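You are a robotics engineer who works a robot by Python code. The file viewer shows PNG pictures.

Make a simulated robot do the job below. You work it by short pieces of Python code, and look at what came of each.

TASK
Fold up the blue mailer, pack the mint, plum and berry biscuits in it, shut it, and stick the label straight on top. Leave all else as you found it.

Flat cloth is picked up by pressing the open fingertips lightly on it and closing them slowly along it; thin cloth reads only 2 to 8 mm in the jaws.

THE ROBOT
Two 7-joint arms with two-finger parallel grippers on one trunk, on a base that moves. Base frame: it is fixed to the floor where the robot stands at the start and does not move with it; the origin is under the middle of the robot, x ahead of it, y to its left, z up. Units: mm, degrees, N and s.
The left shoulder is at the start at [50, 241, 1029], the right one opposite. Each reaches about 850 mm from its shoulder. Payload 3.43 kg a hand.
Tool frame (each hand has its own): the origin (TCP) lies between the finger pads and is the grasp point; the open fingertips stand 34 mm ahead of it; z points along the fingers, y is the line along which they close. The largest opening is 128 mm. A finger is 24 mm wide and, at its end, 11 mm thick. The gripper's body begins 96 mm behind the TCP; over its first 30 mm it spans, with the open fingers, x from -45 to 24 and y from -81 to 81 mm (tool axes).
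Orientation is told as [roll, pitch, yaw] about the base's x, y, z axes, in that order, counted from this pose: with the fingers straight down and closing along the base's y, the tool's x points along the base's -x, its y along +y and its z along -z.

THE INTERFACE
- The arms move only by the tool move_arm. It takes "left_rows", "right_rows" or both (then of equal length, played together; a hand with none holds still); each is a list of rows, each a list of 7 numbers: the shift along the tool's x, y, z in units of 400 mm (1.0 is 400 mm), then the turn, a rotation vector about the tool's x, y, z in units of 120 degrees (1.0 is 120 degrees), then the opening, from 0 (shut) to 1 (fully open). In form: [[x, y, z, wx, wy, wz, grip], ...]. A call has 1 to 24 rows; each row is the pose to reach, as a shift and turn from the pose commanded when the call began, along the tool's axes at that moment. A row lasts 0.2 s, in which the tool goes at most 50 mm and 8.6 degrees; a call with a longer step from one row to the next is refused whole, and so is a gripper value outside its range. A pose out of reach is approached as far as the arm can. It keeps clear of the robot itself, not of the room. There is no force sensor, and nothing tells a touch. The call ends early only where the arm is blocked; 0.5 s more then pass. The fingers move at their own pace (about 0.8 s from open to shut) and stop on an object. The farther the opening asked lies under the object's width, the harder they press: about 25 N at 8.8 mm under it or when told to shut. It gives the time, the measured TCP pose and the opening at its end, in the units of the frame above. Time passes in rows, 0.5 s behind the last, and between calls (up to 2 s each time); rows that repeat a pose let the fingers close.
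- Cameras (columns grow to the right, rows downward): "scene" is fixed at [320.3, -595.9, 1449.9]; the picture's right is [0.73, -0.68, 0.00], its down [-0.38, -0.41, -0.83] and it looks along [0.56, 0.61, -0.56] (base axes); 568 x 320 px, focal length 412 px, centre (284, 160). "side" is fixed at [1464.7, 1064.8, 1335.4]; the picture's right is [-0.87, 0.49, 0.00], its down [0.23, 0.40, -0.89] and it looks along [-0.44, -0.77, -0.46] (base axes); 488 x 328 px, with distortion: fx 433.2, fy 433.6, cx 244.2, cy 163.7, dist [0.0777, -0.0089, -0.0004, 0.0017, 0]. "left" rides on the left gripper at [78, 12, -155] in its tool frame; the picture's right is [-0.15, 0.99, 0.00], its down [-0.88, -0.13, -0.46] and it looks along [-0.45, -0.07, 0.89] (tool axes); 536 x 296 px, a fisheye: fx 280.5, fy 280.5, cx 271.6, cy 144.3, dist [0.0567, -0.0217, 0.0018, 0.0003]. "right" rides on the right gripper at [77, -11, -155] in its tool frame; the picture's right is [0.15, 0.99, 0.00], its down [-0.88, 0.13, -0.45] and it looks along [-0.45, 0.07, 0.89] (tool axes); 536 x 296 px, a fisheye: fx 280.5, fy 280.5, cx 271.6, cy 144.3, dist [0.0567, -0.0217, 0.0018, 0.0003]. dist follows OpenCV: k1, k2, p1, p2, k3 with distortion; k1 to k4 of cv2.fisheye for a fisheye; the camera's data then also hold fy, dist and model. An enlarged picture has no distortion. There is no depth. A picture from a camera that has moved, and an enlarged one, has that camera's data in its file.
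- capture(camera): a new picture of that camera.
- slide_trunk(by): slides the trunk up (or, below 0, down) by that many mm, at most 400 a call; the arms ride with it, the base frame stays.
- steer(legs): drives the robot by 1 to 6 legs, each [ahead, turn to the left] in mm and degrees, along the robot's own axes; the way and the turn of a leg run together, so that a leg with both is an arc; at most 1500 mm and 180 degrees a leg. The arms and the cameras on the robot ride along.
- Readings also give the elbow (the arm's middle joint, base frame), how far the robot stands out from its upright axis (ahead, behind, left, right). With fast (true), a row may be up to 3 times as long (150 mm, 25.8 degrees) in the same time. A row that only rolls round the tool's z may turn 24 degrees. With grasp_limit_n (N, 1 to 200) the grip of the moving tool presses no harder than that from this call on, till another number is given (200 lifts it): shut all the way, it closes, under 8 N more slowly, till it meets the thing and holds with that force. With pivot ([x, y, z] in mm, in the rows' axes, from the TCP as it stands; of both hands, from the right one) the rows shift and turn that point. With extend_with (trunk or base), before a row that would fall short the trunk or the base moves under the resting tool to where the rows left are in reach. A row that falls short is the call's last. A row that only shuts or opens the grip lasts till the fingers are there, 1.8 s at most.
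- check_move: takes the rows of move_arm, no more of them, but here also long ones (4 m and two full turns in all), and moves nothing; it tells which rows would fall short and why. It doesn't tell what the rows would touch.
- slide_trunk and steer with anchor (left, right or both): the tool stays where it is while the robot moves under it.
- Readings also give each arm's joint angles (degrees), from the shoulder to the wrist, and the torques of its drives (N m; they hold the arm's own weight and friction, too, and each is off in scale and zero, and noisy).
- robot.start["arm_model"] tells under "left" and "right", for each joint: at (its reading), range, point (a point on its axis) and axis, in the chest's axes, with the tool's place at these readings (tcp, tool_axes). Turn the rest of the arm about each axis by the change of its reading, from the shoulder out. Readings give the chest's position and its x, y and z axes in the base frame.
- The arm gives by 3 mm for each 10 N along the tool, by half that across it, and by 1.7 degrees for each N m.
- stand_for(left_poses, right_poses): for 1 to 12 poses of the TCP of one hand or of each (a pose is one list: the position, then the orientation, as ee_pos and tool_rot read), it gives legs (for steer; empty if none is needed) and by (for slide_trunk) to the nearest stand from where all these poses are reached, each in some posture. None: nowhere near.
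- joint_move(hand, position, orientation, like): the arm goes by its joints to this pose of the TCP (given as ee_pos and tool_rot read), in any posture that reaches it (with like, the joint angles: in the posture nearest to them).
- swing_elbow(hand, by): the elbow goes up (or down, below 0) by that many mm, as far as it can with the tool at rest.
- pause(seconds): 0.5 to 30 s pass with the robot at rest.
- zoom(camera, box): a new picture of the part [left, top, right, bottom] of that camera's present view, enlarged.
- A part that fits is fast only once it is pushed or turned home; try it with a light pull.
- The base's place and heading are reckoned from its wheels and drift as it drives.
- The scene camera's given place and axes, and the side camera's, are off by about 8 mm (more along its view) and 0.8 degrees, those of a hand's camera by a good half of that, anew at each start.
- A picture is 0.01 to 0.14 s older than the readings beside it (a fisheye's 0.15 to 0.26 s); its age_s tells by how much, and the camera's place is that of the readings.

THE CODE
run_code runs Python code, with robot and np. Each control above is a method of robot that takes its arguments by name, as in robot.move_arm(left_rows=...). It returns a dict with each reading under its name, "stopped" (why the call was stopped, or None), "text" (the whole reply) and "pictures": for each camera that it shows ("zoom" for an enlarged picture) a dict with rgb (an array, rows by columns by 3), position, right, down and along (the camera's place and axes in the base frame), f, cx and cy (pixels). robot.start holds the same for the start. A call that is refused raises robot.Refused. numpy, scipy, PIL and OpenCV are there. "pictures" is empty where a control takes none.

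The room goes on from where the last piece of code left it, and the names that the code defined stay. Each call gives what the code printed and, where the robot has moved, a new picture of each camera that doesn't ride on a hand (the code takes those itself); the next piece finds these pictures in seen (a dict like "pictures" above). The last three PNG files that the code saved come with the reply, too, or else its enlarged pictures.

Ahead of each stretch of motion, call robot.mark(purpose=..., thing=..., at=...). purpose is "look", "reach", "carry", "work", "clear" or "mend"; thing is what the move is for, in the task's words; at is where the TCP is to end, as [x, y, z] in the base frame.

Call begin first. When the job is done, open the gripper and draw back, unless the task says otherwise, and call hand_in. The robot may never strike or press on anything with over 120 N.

Request:
begin()

```text
The code runs in /workdir/runs/start0.
time: 0.0
left_ee_pos: [499.8, 110.3, 1020.8]
left_tool_rot: [0.0, 0.0, 0.0]
left_gripper_width: 128.1
left_joint angles: [115.8, 20.0, -88.1, 70.6, -69.9, 107.7, -125.7]
left_joint torques: [11.34, 2.88, 4.3, -1.74, 0.07, 0.27, -0.1]
left_elbow: [319.8, 325.7, 1159.2]
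right_ee_pos: [379.5, -223.3, 944.4]
right_tool_rot: [0.0, -0.2, 0.0]
right_gripper_width: 128.1
right_joint angles: [94.3, 50.1, -65.2, 114.5, -74.9, 114.1, -111.8]
right_joint torques: [10.47, -0.94, 6.41, -1.06, 0.08, -0.06, 0.03]
right_elbow: [259.9, -468.9, 1052.3]
trunk travel left (down, up): [-200.0, 201.0]
robot x, y, heading: [0.7, -1.5, 0.0]
stands out: [547.0, 280.0, 392.0, 536.0]
chest position: [0.9, 0.1, 1028.8]
chest axes: [[1.0, 0.0, 0.0], [0.0, 1.0, 0.0], [0.0, 0.0, 1.0]]
at 0 s; pictures: scene, side
```

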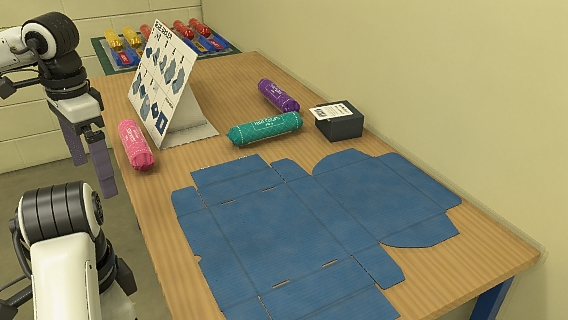

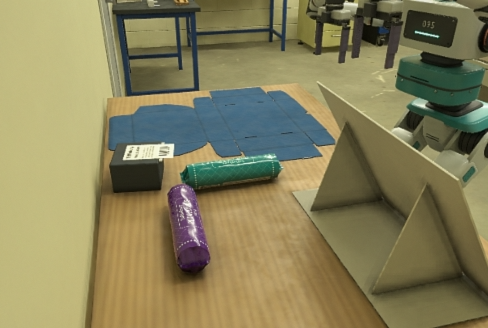

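```python
import numpy as np, json
from PIL import Image
print(robot.start.keys())
for k,v in robot.start.items():
    if k not in('pictures','text'): print(k, v)
for k,p in robot.start['pictures'].items():
    print(k,{a:b for a,b in p.items() if a!='rgb'})
r=robot.zoom(camera='scene',box=[115,10,215,160])
r=robot.zoom(camera='scene',box=[160,130,480,320])
r=robot.zoom(camera='scene',box=[210,70,380,160])
```

```text
dict_keys(['stopped', 'text', 'time', 'left_ee_pos', 'left_tool_rot', 'left_gripper_width', 'left_joint angles', 'left_joint torques', 'left_elbow', 'right_ee_pos', 'right_tool_rot', 'right_gripper_width', 'right_joint angles', 'right_joint torques', 'right_elbow', 'trunk travel left (down, up)', 'robot x, y, heading', 'stands out', 'chest position', 'chest axes', 'pictures', 'arm_model'])
stopped None
time 0.0
left_ee_pos [499.8, 110.3, 1020.8]
left_tool_rot [0.0, 0.0, 0.0]
left_gripper_width 128.1
left_joint angles [115.8, 20.0, -88.1, 70.6, -69.9, 107.7, -125.7]
left_joint torques [11.34, 2.88, 4.3, -1.74, 0.07, 0.27, -0.1]
left_elbow [319.8, 325.7, 1159.2]
right_ee_pos [379.5, -223.3, 944.4]
right_tool_rot [0.0, -0.2, 0.0]
right_gripper_width 128.1
right_joint angles [94.3, 50.1, -65.2, 114.5, -74.9, 114.1, -111.8]
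right_joint torques [10.47, -0.94, 6.41, -1.06, 0.08, -0.06, 0.03]
right_elbow [259.9, -468.9, 1052.3]
trunk travel left (down, up) [-200.0, 201.0]
robot x, y, heading [0.7, -1.5, 0.0]
stands out [547.0, 280.0, 392.0, 536.0]
chest position [0.9, 0.1, 1028.8]
chest axes [[1.0, 0.0, 0.0], [0.0, 1.0, 0.0], [0.0, 0.0, 1.0]]
arm_model {'left': {'at': [115.81, 19.96, -88.09, 70.64, -69.94, 107.67, -125.65], 'range': [[-66.0, 170.0], [-23.0, 147.0], [-147.0, 147.0], [2.0, 144.0], [-164.0, 164.0], [-115.0, 115.0], [-172.0, 172.0]], 'point': [[50.0, 176.8, 0.0], [50.0, 241.2, 0.0], [128.7, 272.9, 38.1], [318.2, 328.2, 130.4], [385.6, 266.7, 166.2], [499.2, 108.9, 228.2], [499.2, 108.9, 173.2]], 'axis': [[0.0, -1.0, 0.0], [-0.4354, 0.0, 0.9002], [-0.8461, -0.3414, -0.4093], [0.4454, -0.0313, -0.8948], [-0.5566, 0.7731, -0.3042], [0.8115, 0.5844, 0.0001], [-0.0004, 0.0005, 1.0]], 'slides': [False, False, False, False, False, False, False], 'tcp': [499.3, 108.8, -7.8], 'tool_axes': [[-1.0, -0.0018, -0.0004], [-0.0018, 1.0, -0.0005], [0.0004, -0.0005, -1.0]]}, 'right': {'at': [94.3, 50.13, -65.21, 114.5, -74.9, 114.09, -111.79], 'range': [[-66.0, 170.0], [-23.0, 147.0], [-147.0, 147.0], [2.0, 144.0], [-164.0, 164.0], [-115.0, 115.0], [-172.0, 172.0]], 'point': [[50.0, -176.7, 0.0], [50.0, -241.1, 0.0], [109.5, -312.5, 4.5], [261.4, -467.4, 24.3], [311.1, -395.2, 68.3], [380.2, -222.2, 151.5], [380.2, -222.2, 96.5]], 'axis': [[0.0, -1.0, 0.0], [0.075, 0.0, -0.9972], [0.6393, -0.7675, 0.0481], [-0.389, -0.2688, 0.8812], [0.3386, 0.8478, 0.4081], [-0.9285, 0.3713, -0.001], [0.0009, -0.0005, -1.0]], 'slides': [False, False, False, False, False, False, False], 'tcp': [380.4, -222.3, -84.5], 'tool_axes': [[-1.0, 0.0, -0.0009], [0.0, 1.0, -0.0005], [0.0009, -0.0005, -1.0]]}}
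scene {'position': array([ 320.3, -595.9, 1449.9]), 'right': array([ 0.7336, -0.6796,  0.    ]), 'down': array([-0.3778, -0.4079, -0.8312]), 'along': array([ 0.5649,  0.6098, -0.5559]), 'f': 411.7, 'cx': 284.0, 'cy': 160.0, 'age_s': 0.122}
right {'position': array([ 304. , -232.6, 1100.4]), 'right': array([-0.1468,  0.9891, -0.0013]), 'down': array([0.8797, 0.1311, 0.4569]), 'along': array([ 0.4522,  0.066 , -0.8895]), 'f': 280.5, 'cx': 271.6, 'cy': 144.3, 'fy': 280.5, 'dist': array([ 0.0567, -0.0217,  0.0018,  0.0003]), 'model': 'fisheye', 'age_s': 0.232}
left {'position': array([ 422.4,  120.1, 1175.4]), 'right': array([ 1.446e-01,  9.895e-01, -3.000e-04]), 'down': array([ 0.881 , -0.1286,  0.4554]), 'along': array([ 0.4505, -0.0661, -0.8903]), 'f': 280.5, 'cx': 271.6, 'cy': 144.3, 'fy': 280.5, 'dist': array([ 0.0567, -0.0217,  0.0018,  0.0003]), 'model': 'fisheye', 'age_s': 0.223}
side {'position': array([1464.7, 1064.8, 1335.4]), 'right': array([-0.8709,  0.4915,  0.    ]), 'down': array([ 0.2282,  0.4043, -0.8857]), 'along': array([-0.4354, -0.7713, -0.4643]), 'f': 433.2, 'cx': 244.2, 'cy': 163.7, 'fy': 433.6, 'dist': array([ 0.0777, -0.0089, -0.0004,  0.0017,  0.    ]), 'model': 'radial', 'age_s': 0.125}
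at 0 s; pictures: 002_zoom.png, 003_zoom.png, 004_zoom.png
```

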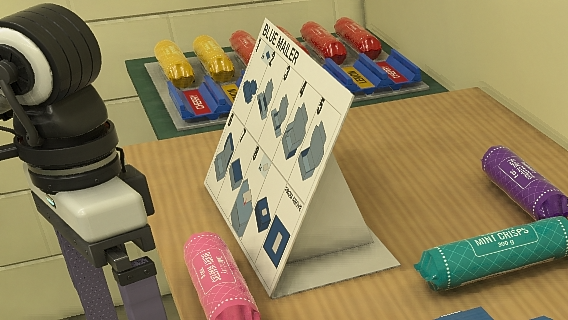

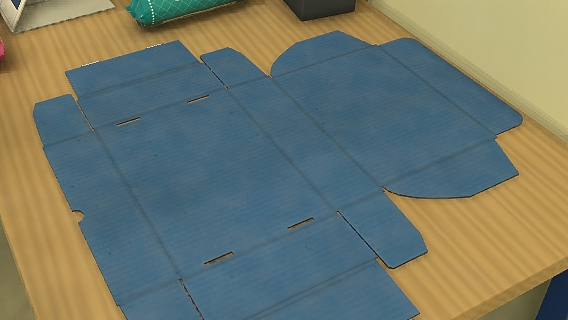

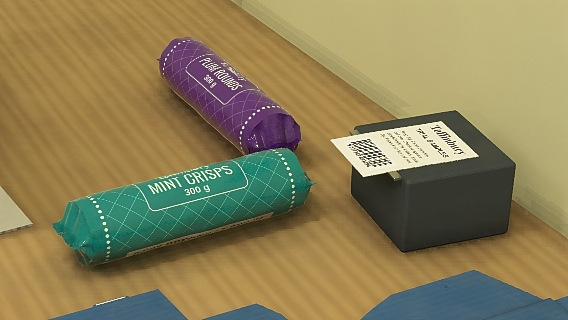

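```python
import cv2
def save(p,name,s=1):
    im=Image.fromarray(p['rgb'])
    if s!=1: im=im.resize((int(im.width*s),int(im.height*s)),Image.LANCZOS)
    im.save(name)
r=robot.zoom(camera='scene',box=[125,15,205,85]); z1=r['pictures']['zoom']
r=robot.zoom(camera='scene',box=[120,70,200,150]); z2=r['pictures']['zoom']
print({a:b for a,b in z1.items() if a!='rgb'}, z1['rgb'].shape)
Image.fromarray(np.vstack([z1['rgb'],z2['rgb']])).resize((1136,1280),Image.LANCZOS).save('sheet.png')
l=robot.capture(camera='left')['pictures']['left']; save(l,'l.png',2)
rr=robot.capture(camera='right')['pictures']['right']; save(rr,'r.png',2)
```

```text
{'position': array([ 320.3, -595.9, 1449.9]), 'right': array([ 0.7336, -0.6796,  0.    ]), 'down': array([-0.3778, -0.4079, -0.8312]), 'along': array([ 0.5649,  0.6098, -0.5559]), 'f': 1882.2, 'cx': 828.0, 'cy': 662.9, 'age_s': 0.122} (320, 568, 3)
at 0 s; pictures: sheet.png, l.png, r.png
```

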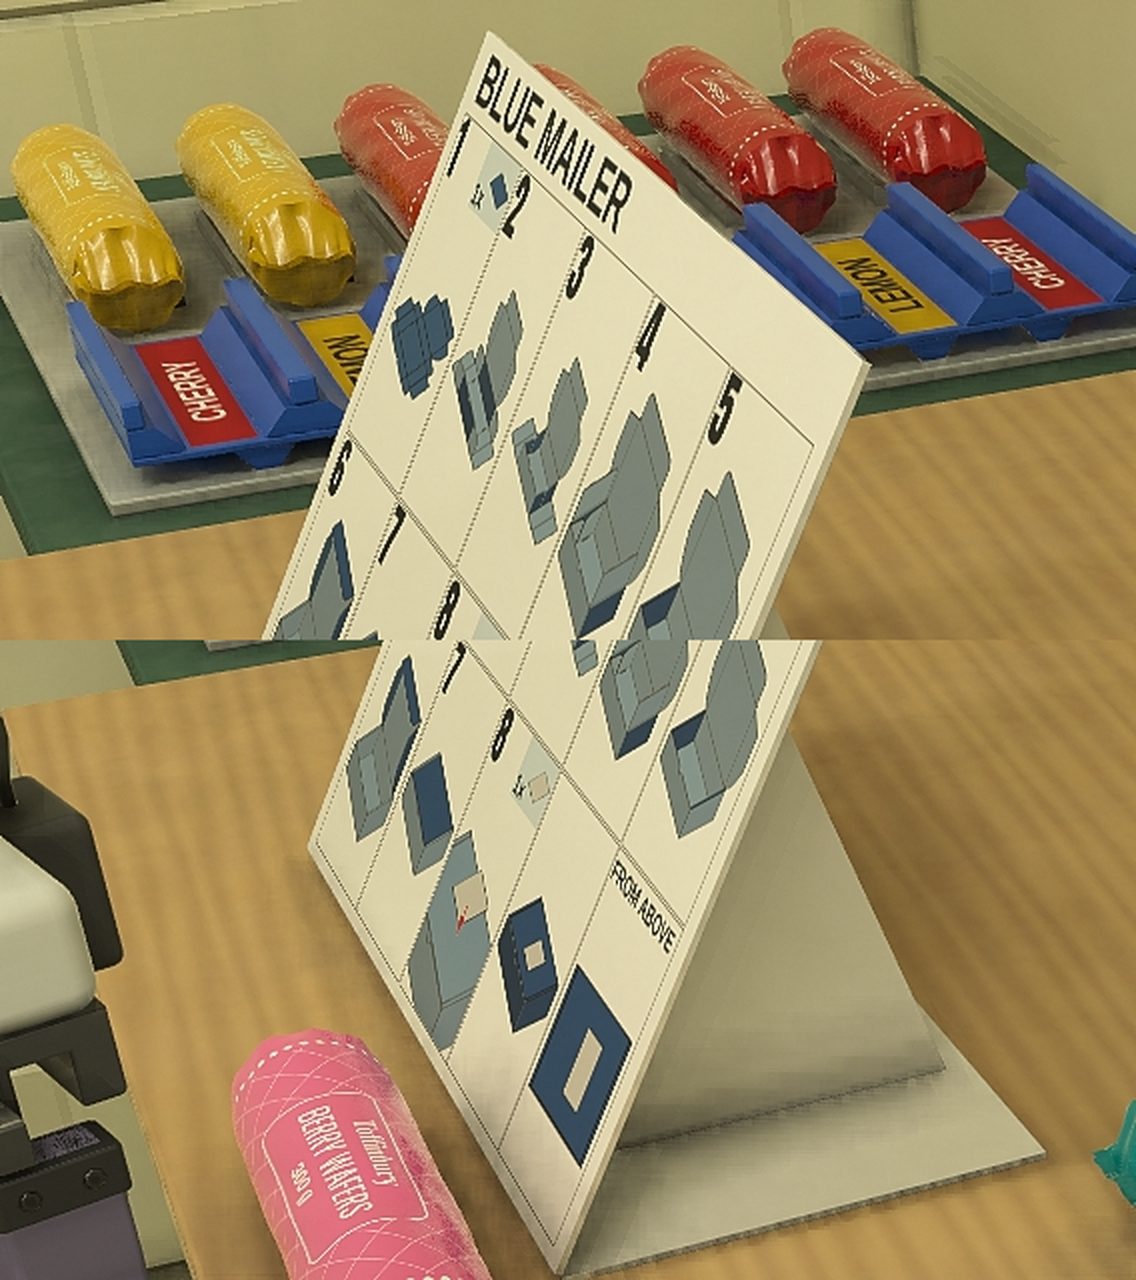

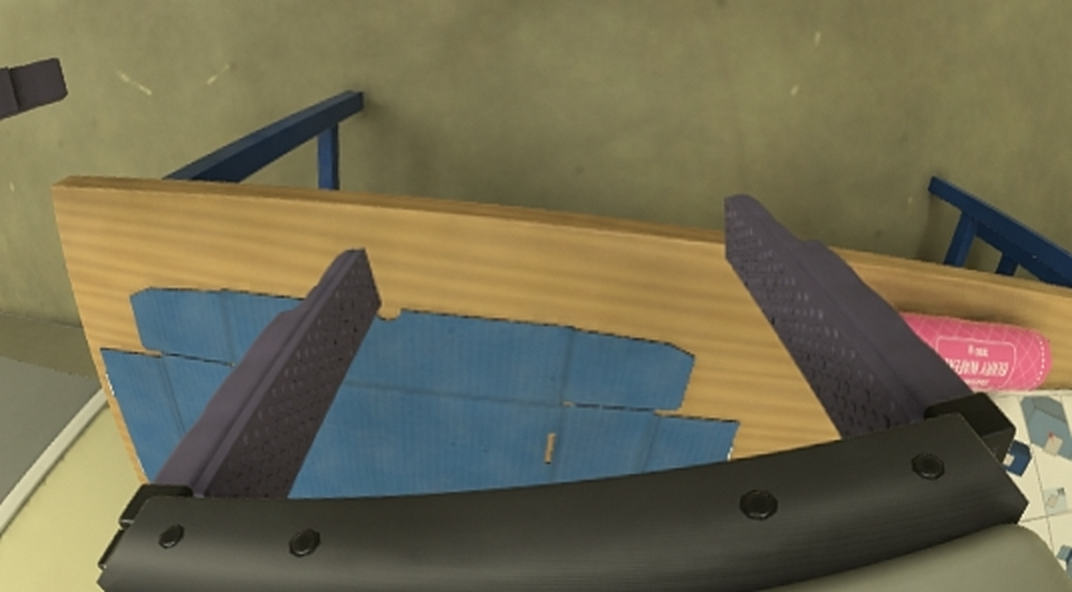

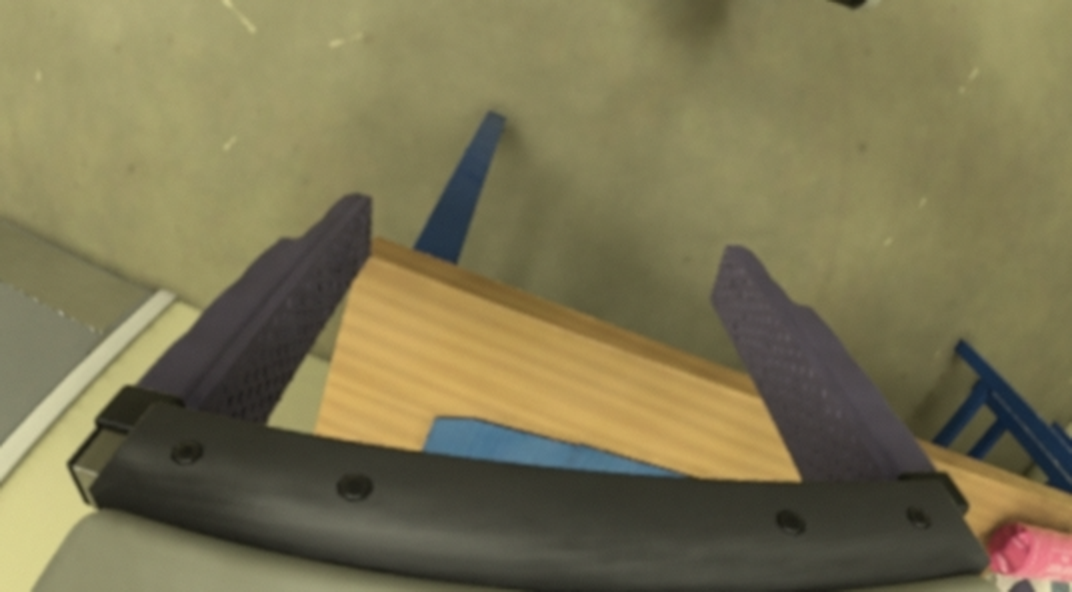

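```python
def mosaic(cam,box,S=6,tile=(90,50)):
    # returns image at S x in undistorted pinhole of camera + camera dict
    x0,y0,x1,y1=box
    base=None
    W=int((x1-x0)*S);H=int((y1-y0)*S)
    out=np.zeros((H,W,3),np.uint8)
    p0=robot.start['pictures'][cam]
    f0=p0['f'];cx0=p0['cx'];cy0=p0['cy']
    C=dict(position=p0['position'],right=p0['right'],down=p0['down'],along=p0['along'],f=f0*S,cx=(cx0-x0)*S,cy=(cy0-y0)*S)
    hh,ww=p0['rgb'].shape[:2]
    tw=ww/S;th=hh/S
    ys=np.arange(y0,y1,th-6);xs=np.arange(x0,x1,tw-6)
    for y in ys:
        for x in xs:
            xx=min(max(x-3,0),ww-tw);yy=min(max(y-3,0),hh-th)
            z=robot.zoom(camera=cam,box=[float(xx),float(yy),float(xx+tw),float(yy+th)])['pictures']['zoom']
            Hm=Kmat(C)@Rmat(C).T@Rmat(z)@np.linalg.inv(Kmat(z))
            w=cv2.warpPerspective(z['rgb'],Hm,(W,H),flags=cv2.INTER_CUBIC)
            m=np.zeros(z['rgb'].shape[:2],np.uint8);m[2:-2,2:-2]=255
            m=cv2.warpPerspective(m,Hm,(W,H),flags=cv2.INTER_NEAREST)>0
            out[m]=w[m]
    C['rgb']=out
    return C
def Kmat(c): return np.array([[c['f'],0,c['cx']],[0,c.get('fy',c['f']),c['cy']],[0,0,1.]])
def Rmat(c): return np.column_stack([c['right'],c['down'],c['along']])
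M=mosaic('scene',[120,10,225,155])
save(M,'m.png')
print(M['rgb'].shape)
```

```text
(870, 630, 3)
at 0 s; pictures: m.png
```

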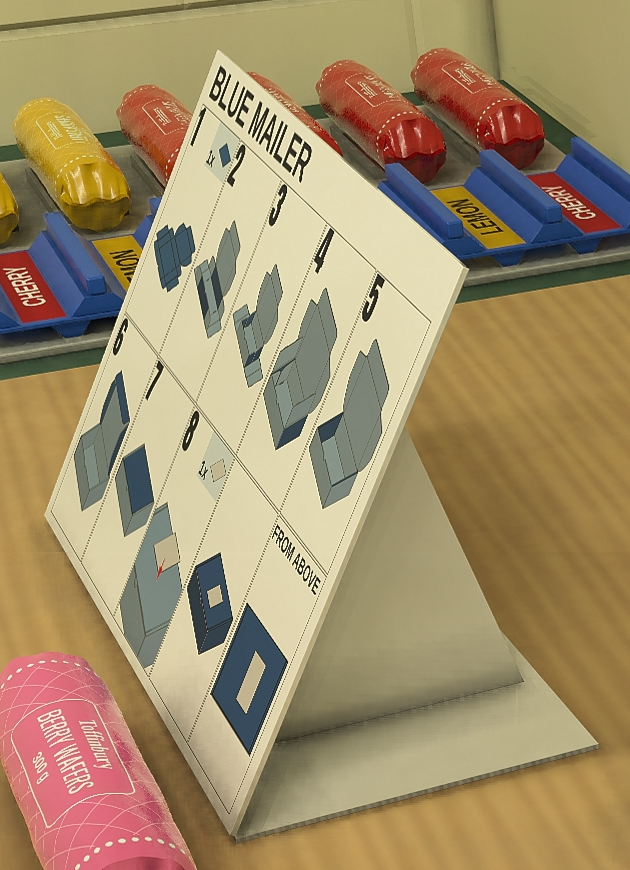

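```python
src=np.float32([[218,51],[463,266],[232,836],[45,515]])
dst=np.float32([[0,0],[1600,0],[1600,1100],[0,1100]])
Hh=cv2.getPerspectiveTransform(src,dst)
w=cv2.warpPerspective(M['rgb'],Hh,(1600,1100),flags=cv2.INTER_CUBIC)
Image.fromarray(w).save('sheet.png')
M2=mosaic('scene',[160,135,480,320],S=4.5)
save(M2,'m2.png')
M3=mosaic('side',[90,75,350,200],S=5)
save(M3,'m3.png')
```

```text
at 0 s; pictures: sheet.png, m2.png, m3.png
```

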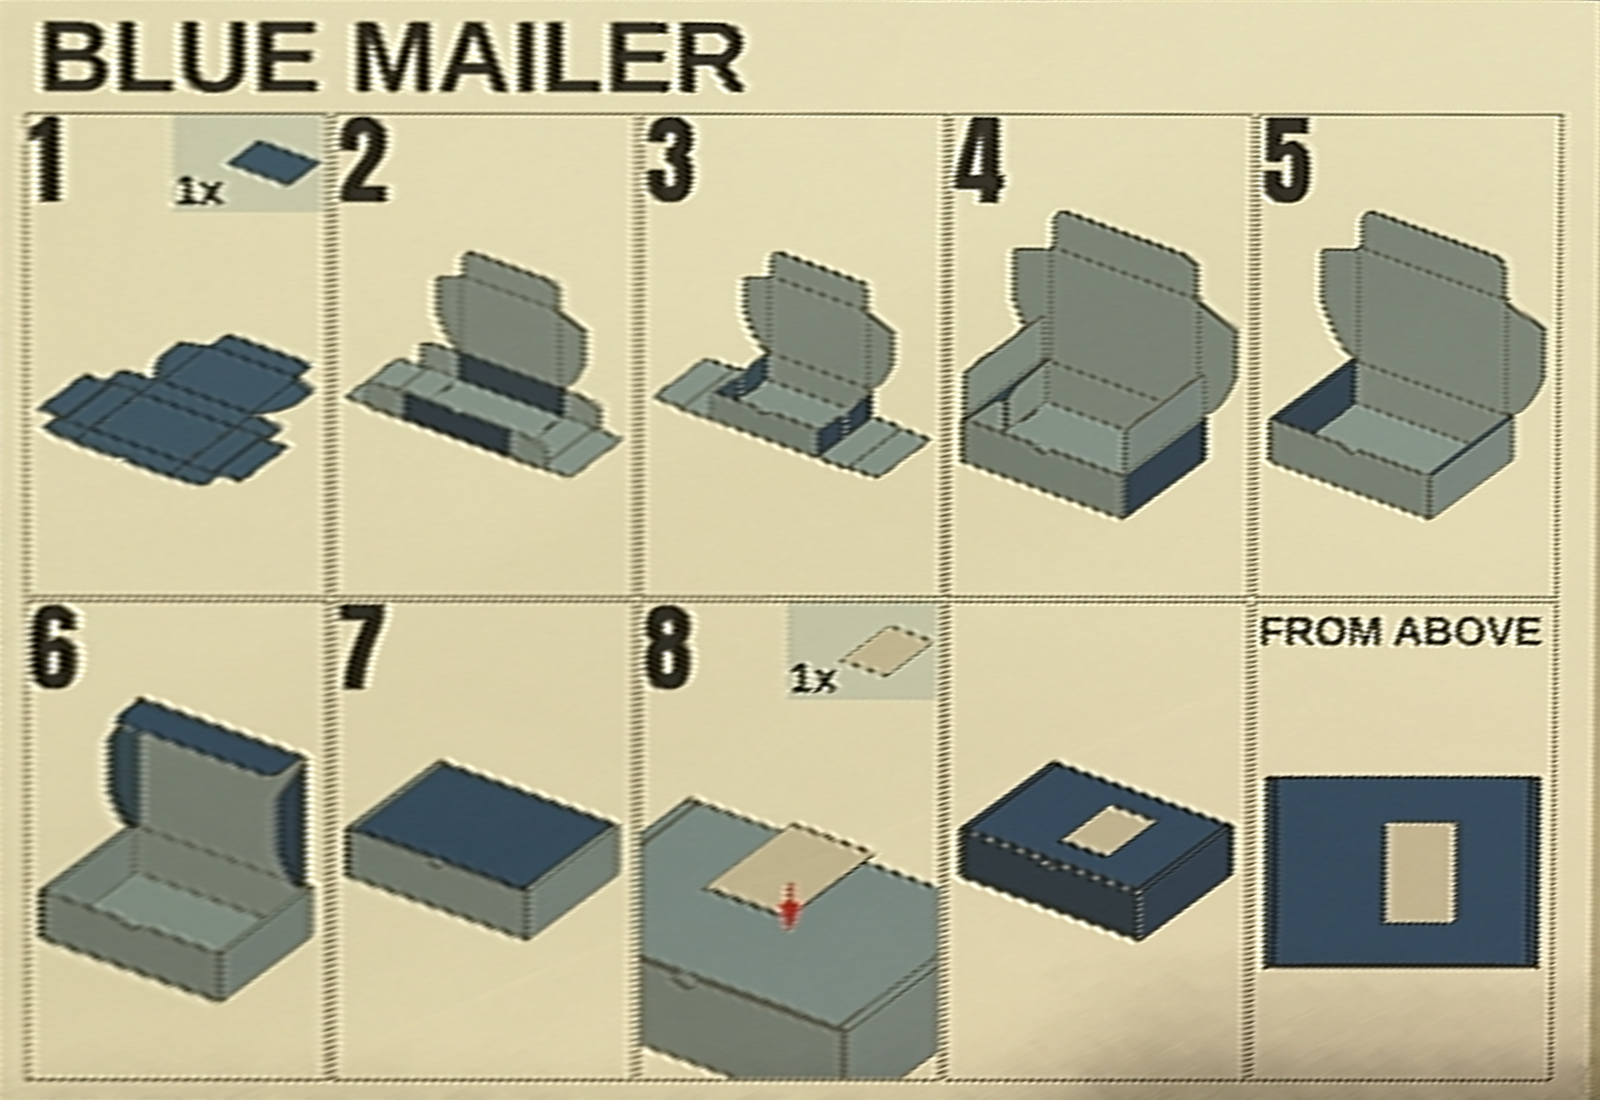

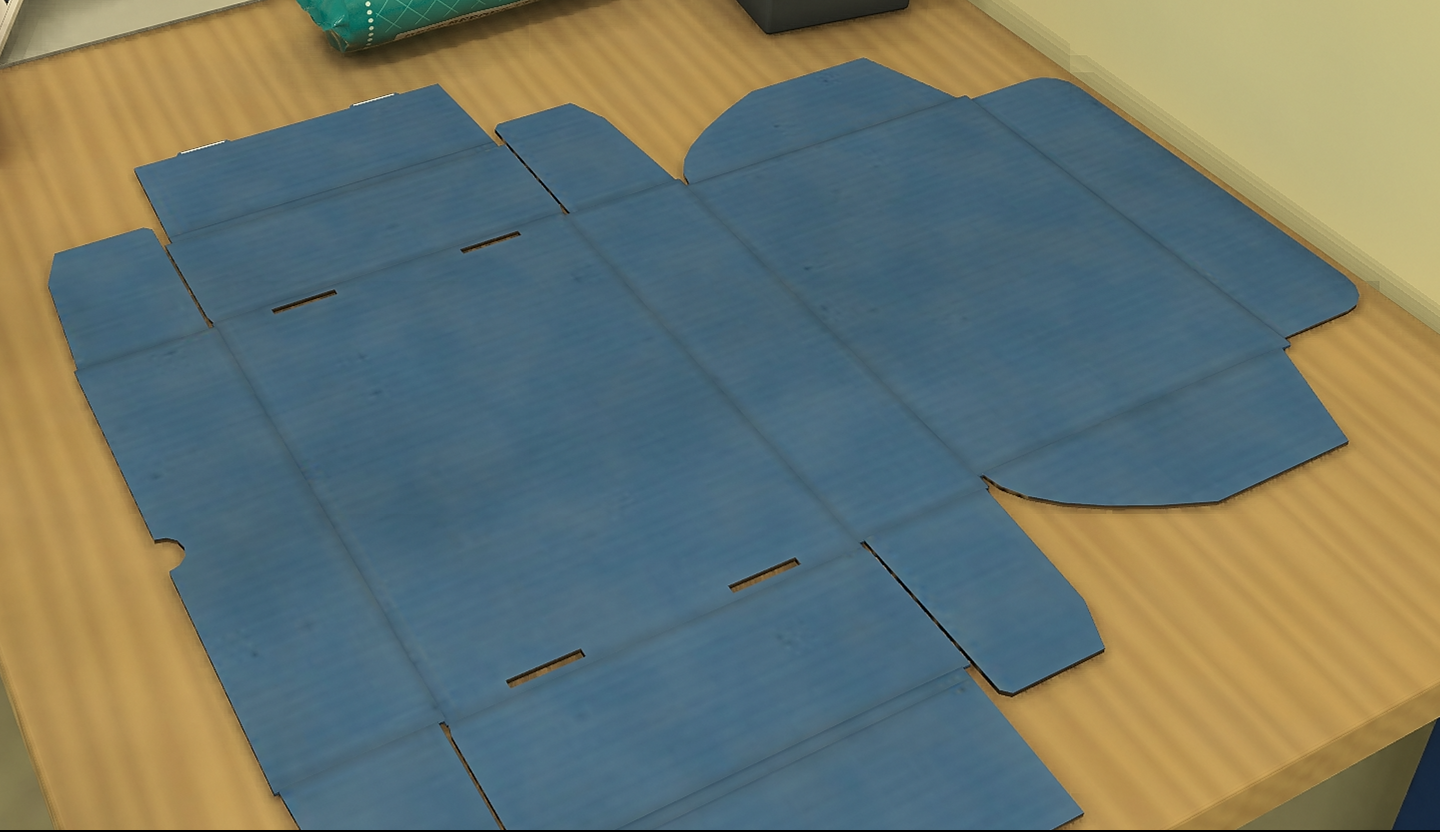

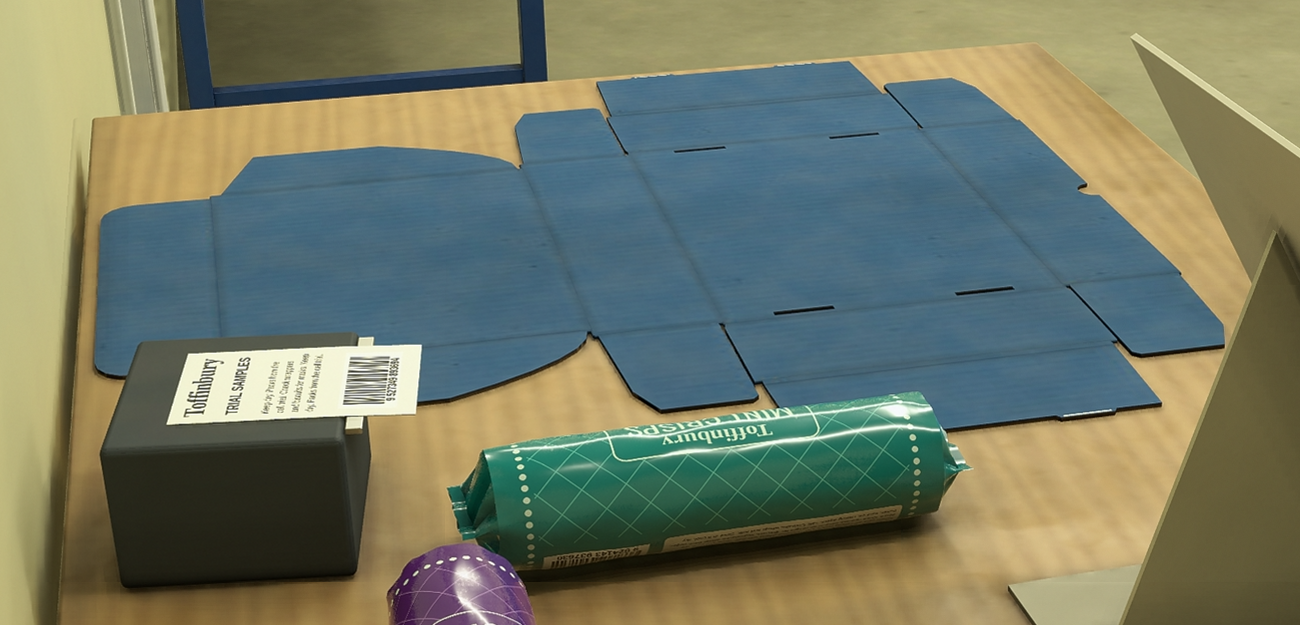

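```python
def ray(c,uv):
    uv=np.array(uv,float).reshape(-1,1,2)
    K=Kmat(c)
    if c.get('model')=='fisheye':
        n=cv2.fisheye.undistortPoints(uv,K,np.array(c['dist'],float)).reshape(-1,2)
    elif c.get('model')=='radial':
        n=cv2.undistortPoints(uv,K,np.array(c['dist'],float)).reshape(-1,2)
    else:
        n=(uv.reshape(-1,2)-[c['cx'],c['cy']])/c['f']
    d=np.column_stack([n,np.ones(len(n))])@Rmat(c).T
    return d/np.linalg.norm(d,axis=1)[:,None]
def onz(c,uv,z):
    d=ray(c,uv);o=np.array(c['position'])
    return np.squeeze(o+d*((z-o[2])/d[:,2])[:,None])
def proj(c,P):
    P=np.array(P,float).reshape(-1,3)
    q=(P-np.array(c['position']))@Rmat(c)
    K=Kmat(c)
    if c.get('model')=='fisheye':
        r=np.hypot(q[:,0],q[:,1]);th=np.arctan2(r,q[:,2]);k=c['dist']
        td=th*(1+k[0]*th**2+k[1]*th**4+k[2]*th**6+k[3]*th**8)
        n=q[:,:2]*(td/np.maximum(r,1e-9))[:,None]
        return n*[K[0,0],K[1,1]]+K[:2,2]
    if c.get('model')=='radial':
        return cv2.projectPoints(q,np.zeros(3),np.zeros(3),K,np.array(c['dist'],float))[0].reshape(-1,2)
    return q[:,:2]/q[:,2:]*c['f']+[c['cx'],c['cy']]
def tri(obs):
    A=np.zeros((3,3));b=np.zeros(3);L=[]
    for c,uv in obs:
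        d=ray(c,uv)[0];o=np.array(c['position']);P=np.eye(3)-np.outer(d,d);A+=P;b+=P@o;L.append((P,o))
    X=np.linalg.solve(A,b)
    return X,[round(float(np.linalg.norm(P@(X-o))),1) for P,o in L]
pairs={'FL':((213,326),(1069,286)),'BL':((568,212),(722,324)),'FR':((444,723),(921,127)),'BR':((864,543),(627,153)),
'lidL':((686,183),(590,333)),'lidR':((985,478),(520,167)),'lidFR':((1287,343),(212,197)),'inLF':((135,169),(1161,404)),'inRB':((1083,813),(597,82)),
'dR1':((1347,440),(253,157)),'dR2':((1220,501),(380,147)),'FtopL':((76,372),(1181,273)),'FtopR':((275,794),(1019,120)),'notchL':((154,540),(1098,194)),'notchR':((171,574),(1086,184))}
for k,(a,b) in pairs.items():
    X,e=tri([(M2,a),(M3,b)]);print(k,X.round(1),e)
```

```text
FL [702.7  88.4 802.7] [0.4, 0.4]
BL [913.9  33.6 802.1] [1.9, 1.9]
FR [ 627.5 -194.6  805.7] [0.4, 0.4]
BR [ 837.5 -249.8  805. ] [2.0, 2.0]
lidL [986.7   7.3 801.7] [2.8, 2.8]
lidR [ 914.2 -262.2  804.3] [2.2, 2.2]
lidFR [1117.2 -310.2  803. ] [3.8, 3.8]
inLF [752.1 242.6 801.2] [1.7, 1.7]
inRB [ 788.8 -402.   805.7] [2.0, 2.0]
dR1 [1070.2 -368.6  804.3] [3.9, 3.9]
dR2 [ 985.  -347.6  804.2] [2.6, 2.6]
FtopL [629.7 106.1 802.7] [0.3, 0.3]
FtopR [ 555.3 -174.1  804.9] [0.0, 0.0]
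notchL [595.1 -23.9 804.9] [1.0, 1.0]
notchR [589.5 -45.6 803.8] [0.4, 0.4]
at 0 s; pictures: none, as the robot has not moved
```

```python
def topview(c,xr,yr,z,s=1.5,grid=50,frame=None):
    # image: up = +x, left = +y
    xs=np.arange(xr[1],xr[0],-1/s);ys=np.arange(yr[1],yr[0],-1/s)
    Y,X=np.meshgrid(ys,xs)
    P=np.column_stack([X.ravel(),Y.ravel(),np.full(X.size,z)])
    if frame is not None: P=frame(P)
    uv=proj(c,P).reshape(X.shape+(2,)).astype(np.float32)
    im=cv2.remap(c['rgb'],uv[...,0],uv[...,1],cv2.INTER_CUBIC)
    im=np.ascontiguousarray(im)
    if grid:
        ov=im.copy()
        for x in np.arange(np.ceil(xr[0]/grid)*grid,xr[1],grid):
            r=int(round((xr[1]-x)*s));cv2.line(ov,(0,r),(im.shape[1],r),(255,255,255),1);cv2.putText(im,str(int(x)),(2,r-2),0,0.4,(255,0,0),1);cv2.putText(ov,str(int(x)),(2,r-2),0,0.4,(255,0,0),1)
        for y in np.arange(np.ceil(yr[0]/grid)*grid,yr[1],grid):
            r=int(round((yr[1]-y)*s));cv2.line(ov,(r,0),(r,im.shape[0]),(255,255,255),1);cv2.putText(im,str(int(y)),(r+2,12),0,0.4,(255,0,0),1);cv2.putText(ov,str(int(y)),(r+2,12),0,0.4,(255,0,0),1)
        im=cv2.addWeighted(im,0.75,ov,0.25,0)
    return im
S0=mosaic('scene',[0,0,568,320],S=4)
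D0=mosaic('side',[0,0,488,328],S=4)
Image.fromarray(topview(S0,(400,1450),(-550,800),801,s=1.0)).save('top.png')
save(dict(rgb=D0['rgb'][0:850,1150:]),'rob.png',1.3)
F=mosaic('scene',[40,90,130,210],S=6);save(F,'f.png',1.4)
```

```text
at 0 s; pictures: top.png, rob.png, f.png
```

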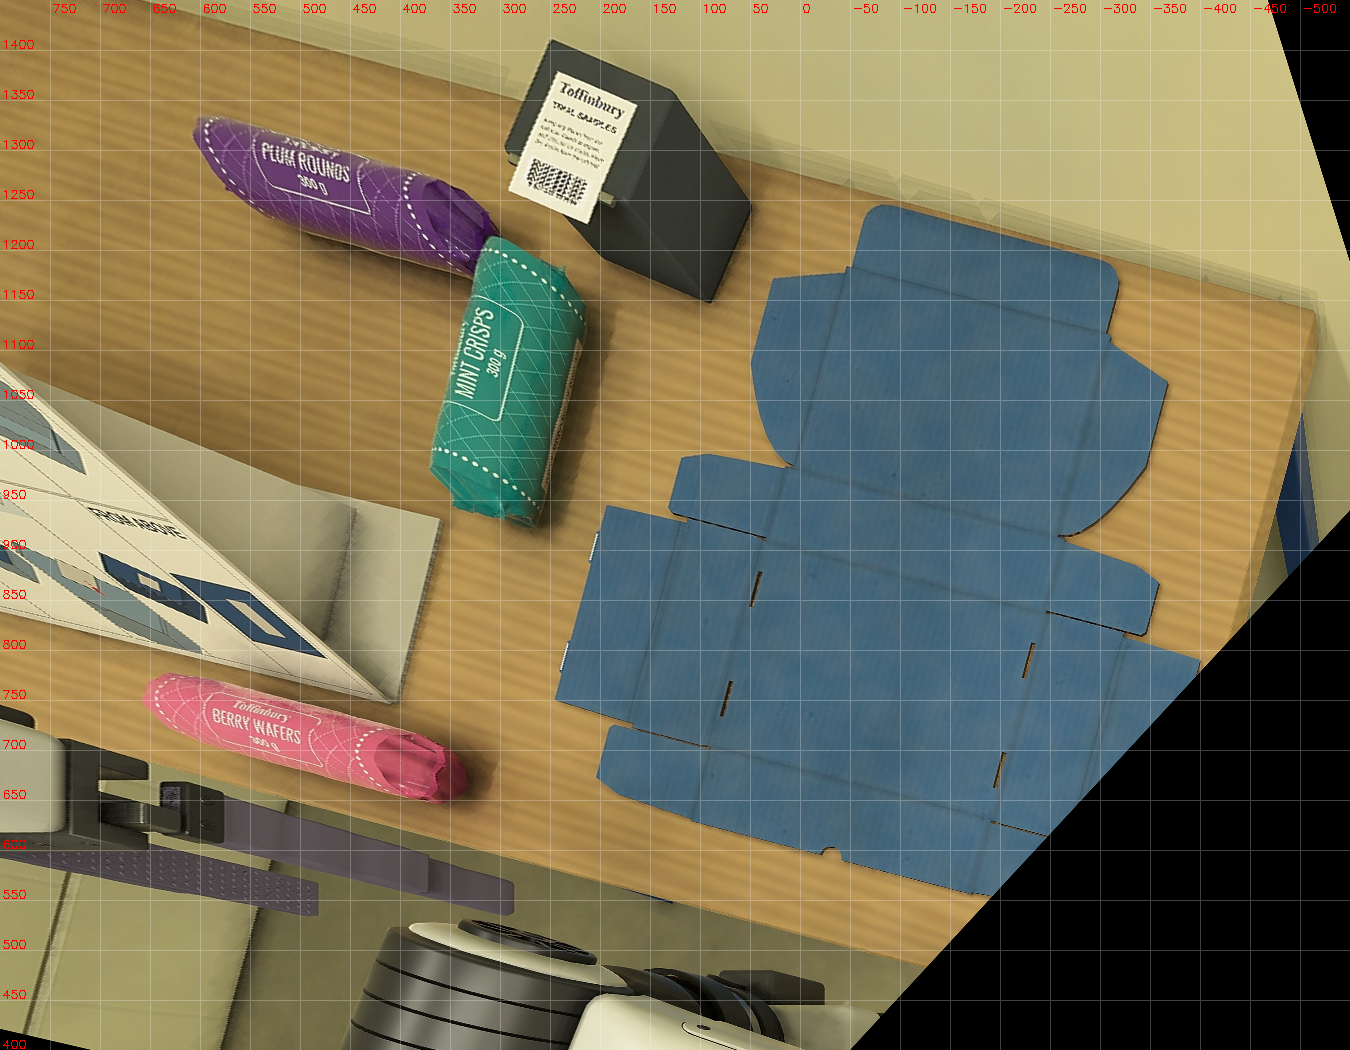

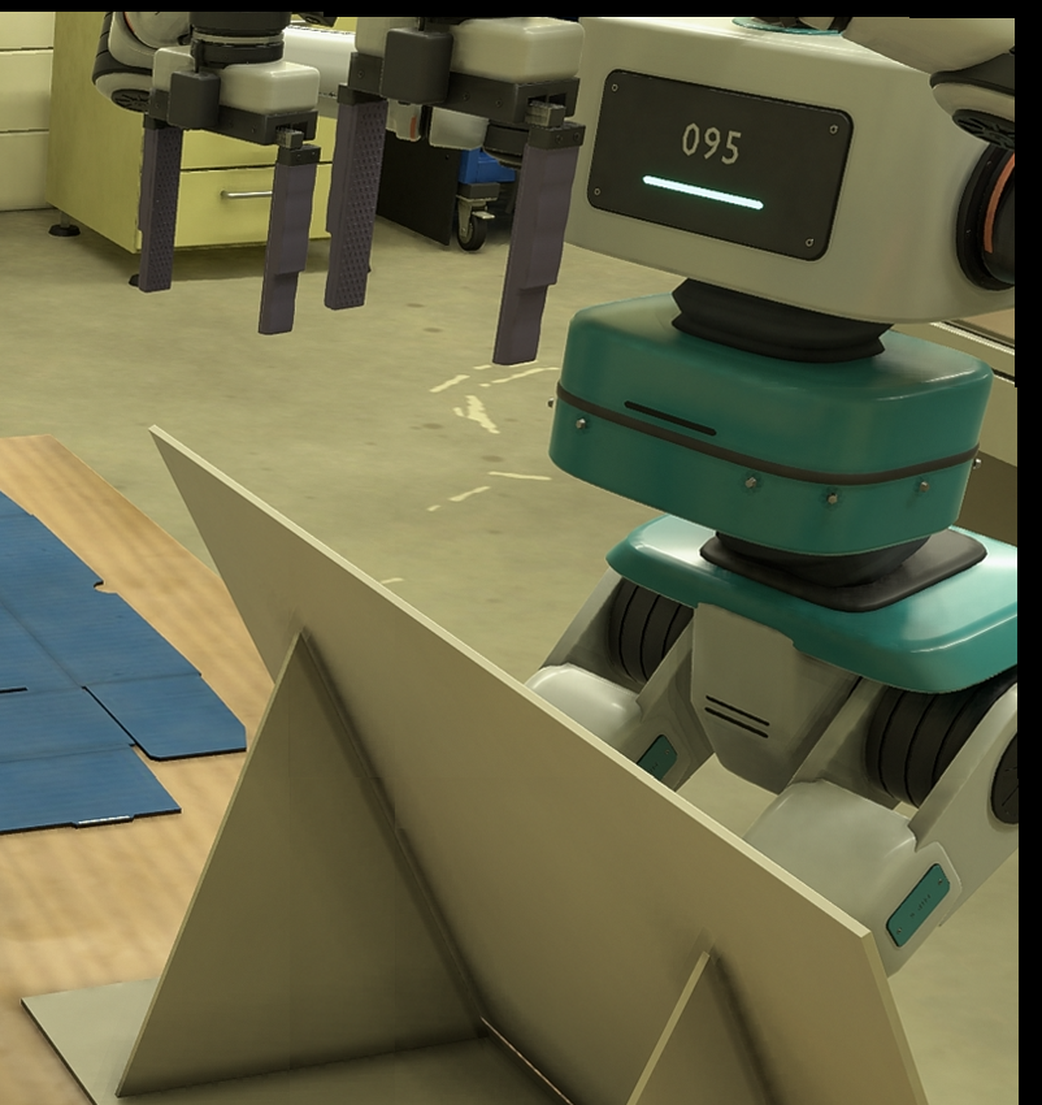

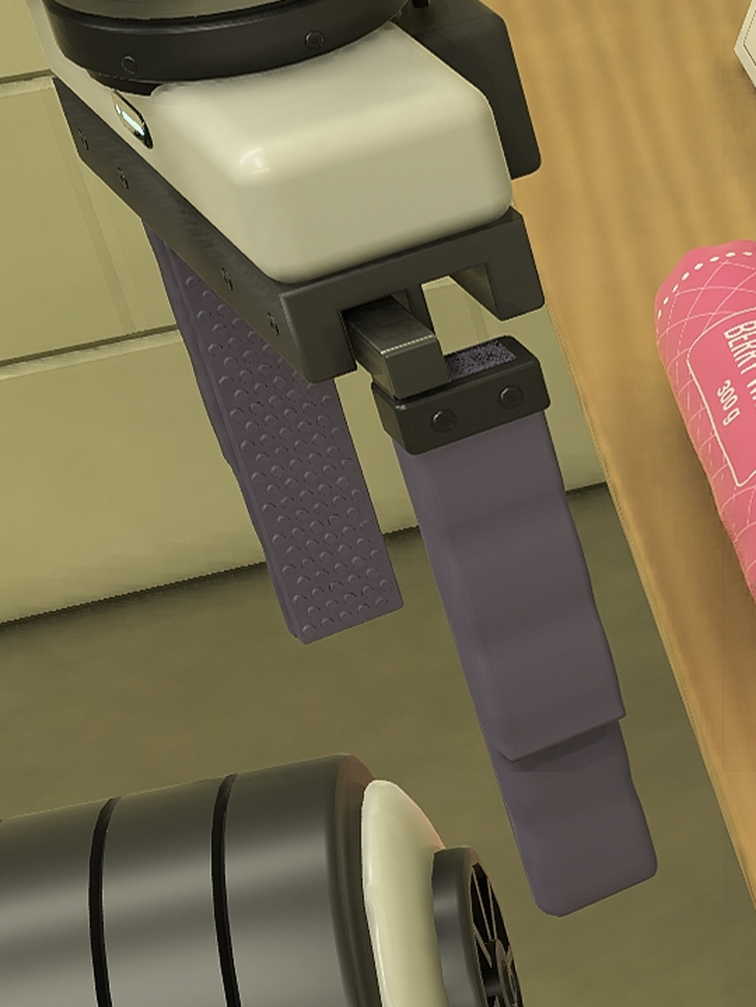

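```python
save(D0,'d0.png',0.8)
z=robot.zoom(camera='right',box=[150,0,536,213])['pictures']['zoom'];save(z,'r.png',2);ZR=z
z=robot.zoom(camera='left',box=[20,30,300,250])['pictures']['zoom'];save(z,'l.png',2);ZL=z
print({a:b for a,b in z.items() if a!='rgb'})
```

```text
{'position': array([ 422.4,  120.1, 1175.4]), 'right': array([ 1.446e-01,  9.895e-01, -3.000e-04]), 'down': array([ 0.881 , -0.1286,  0.4554]), 'along': array([ 0.4505, -0.0661, -0.8903]), 'f': 387.3, 'cx': 494.6, 'cy': 277.4, 'age_s': 0.223}
at 0 s; pictures: d0.png, r.png, l.png
```

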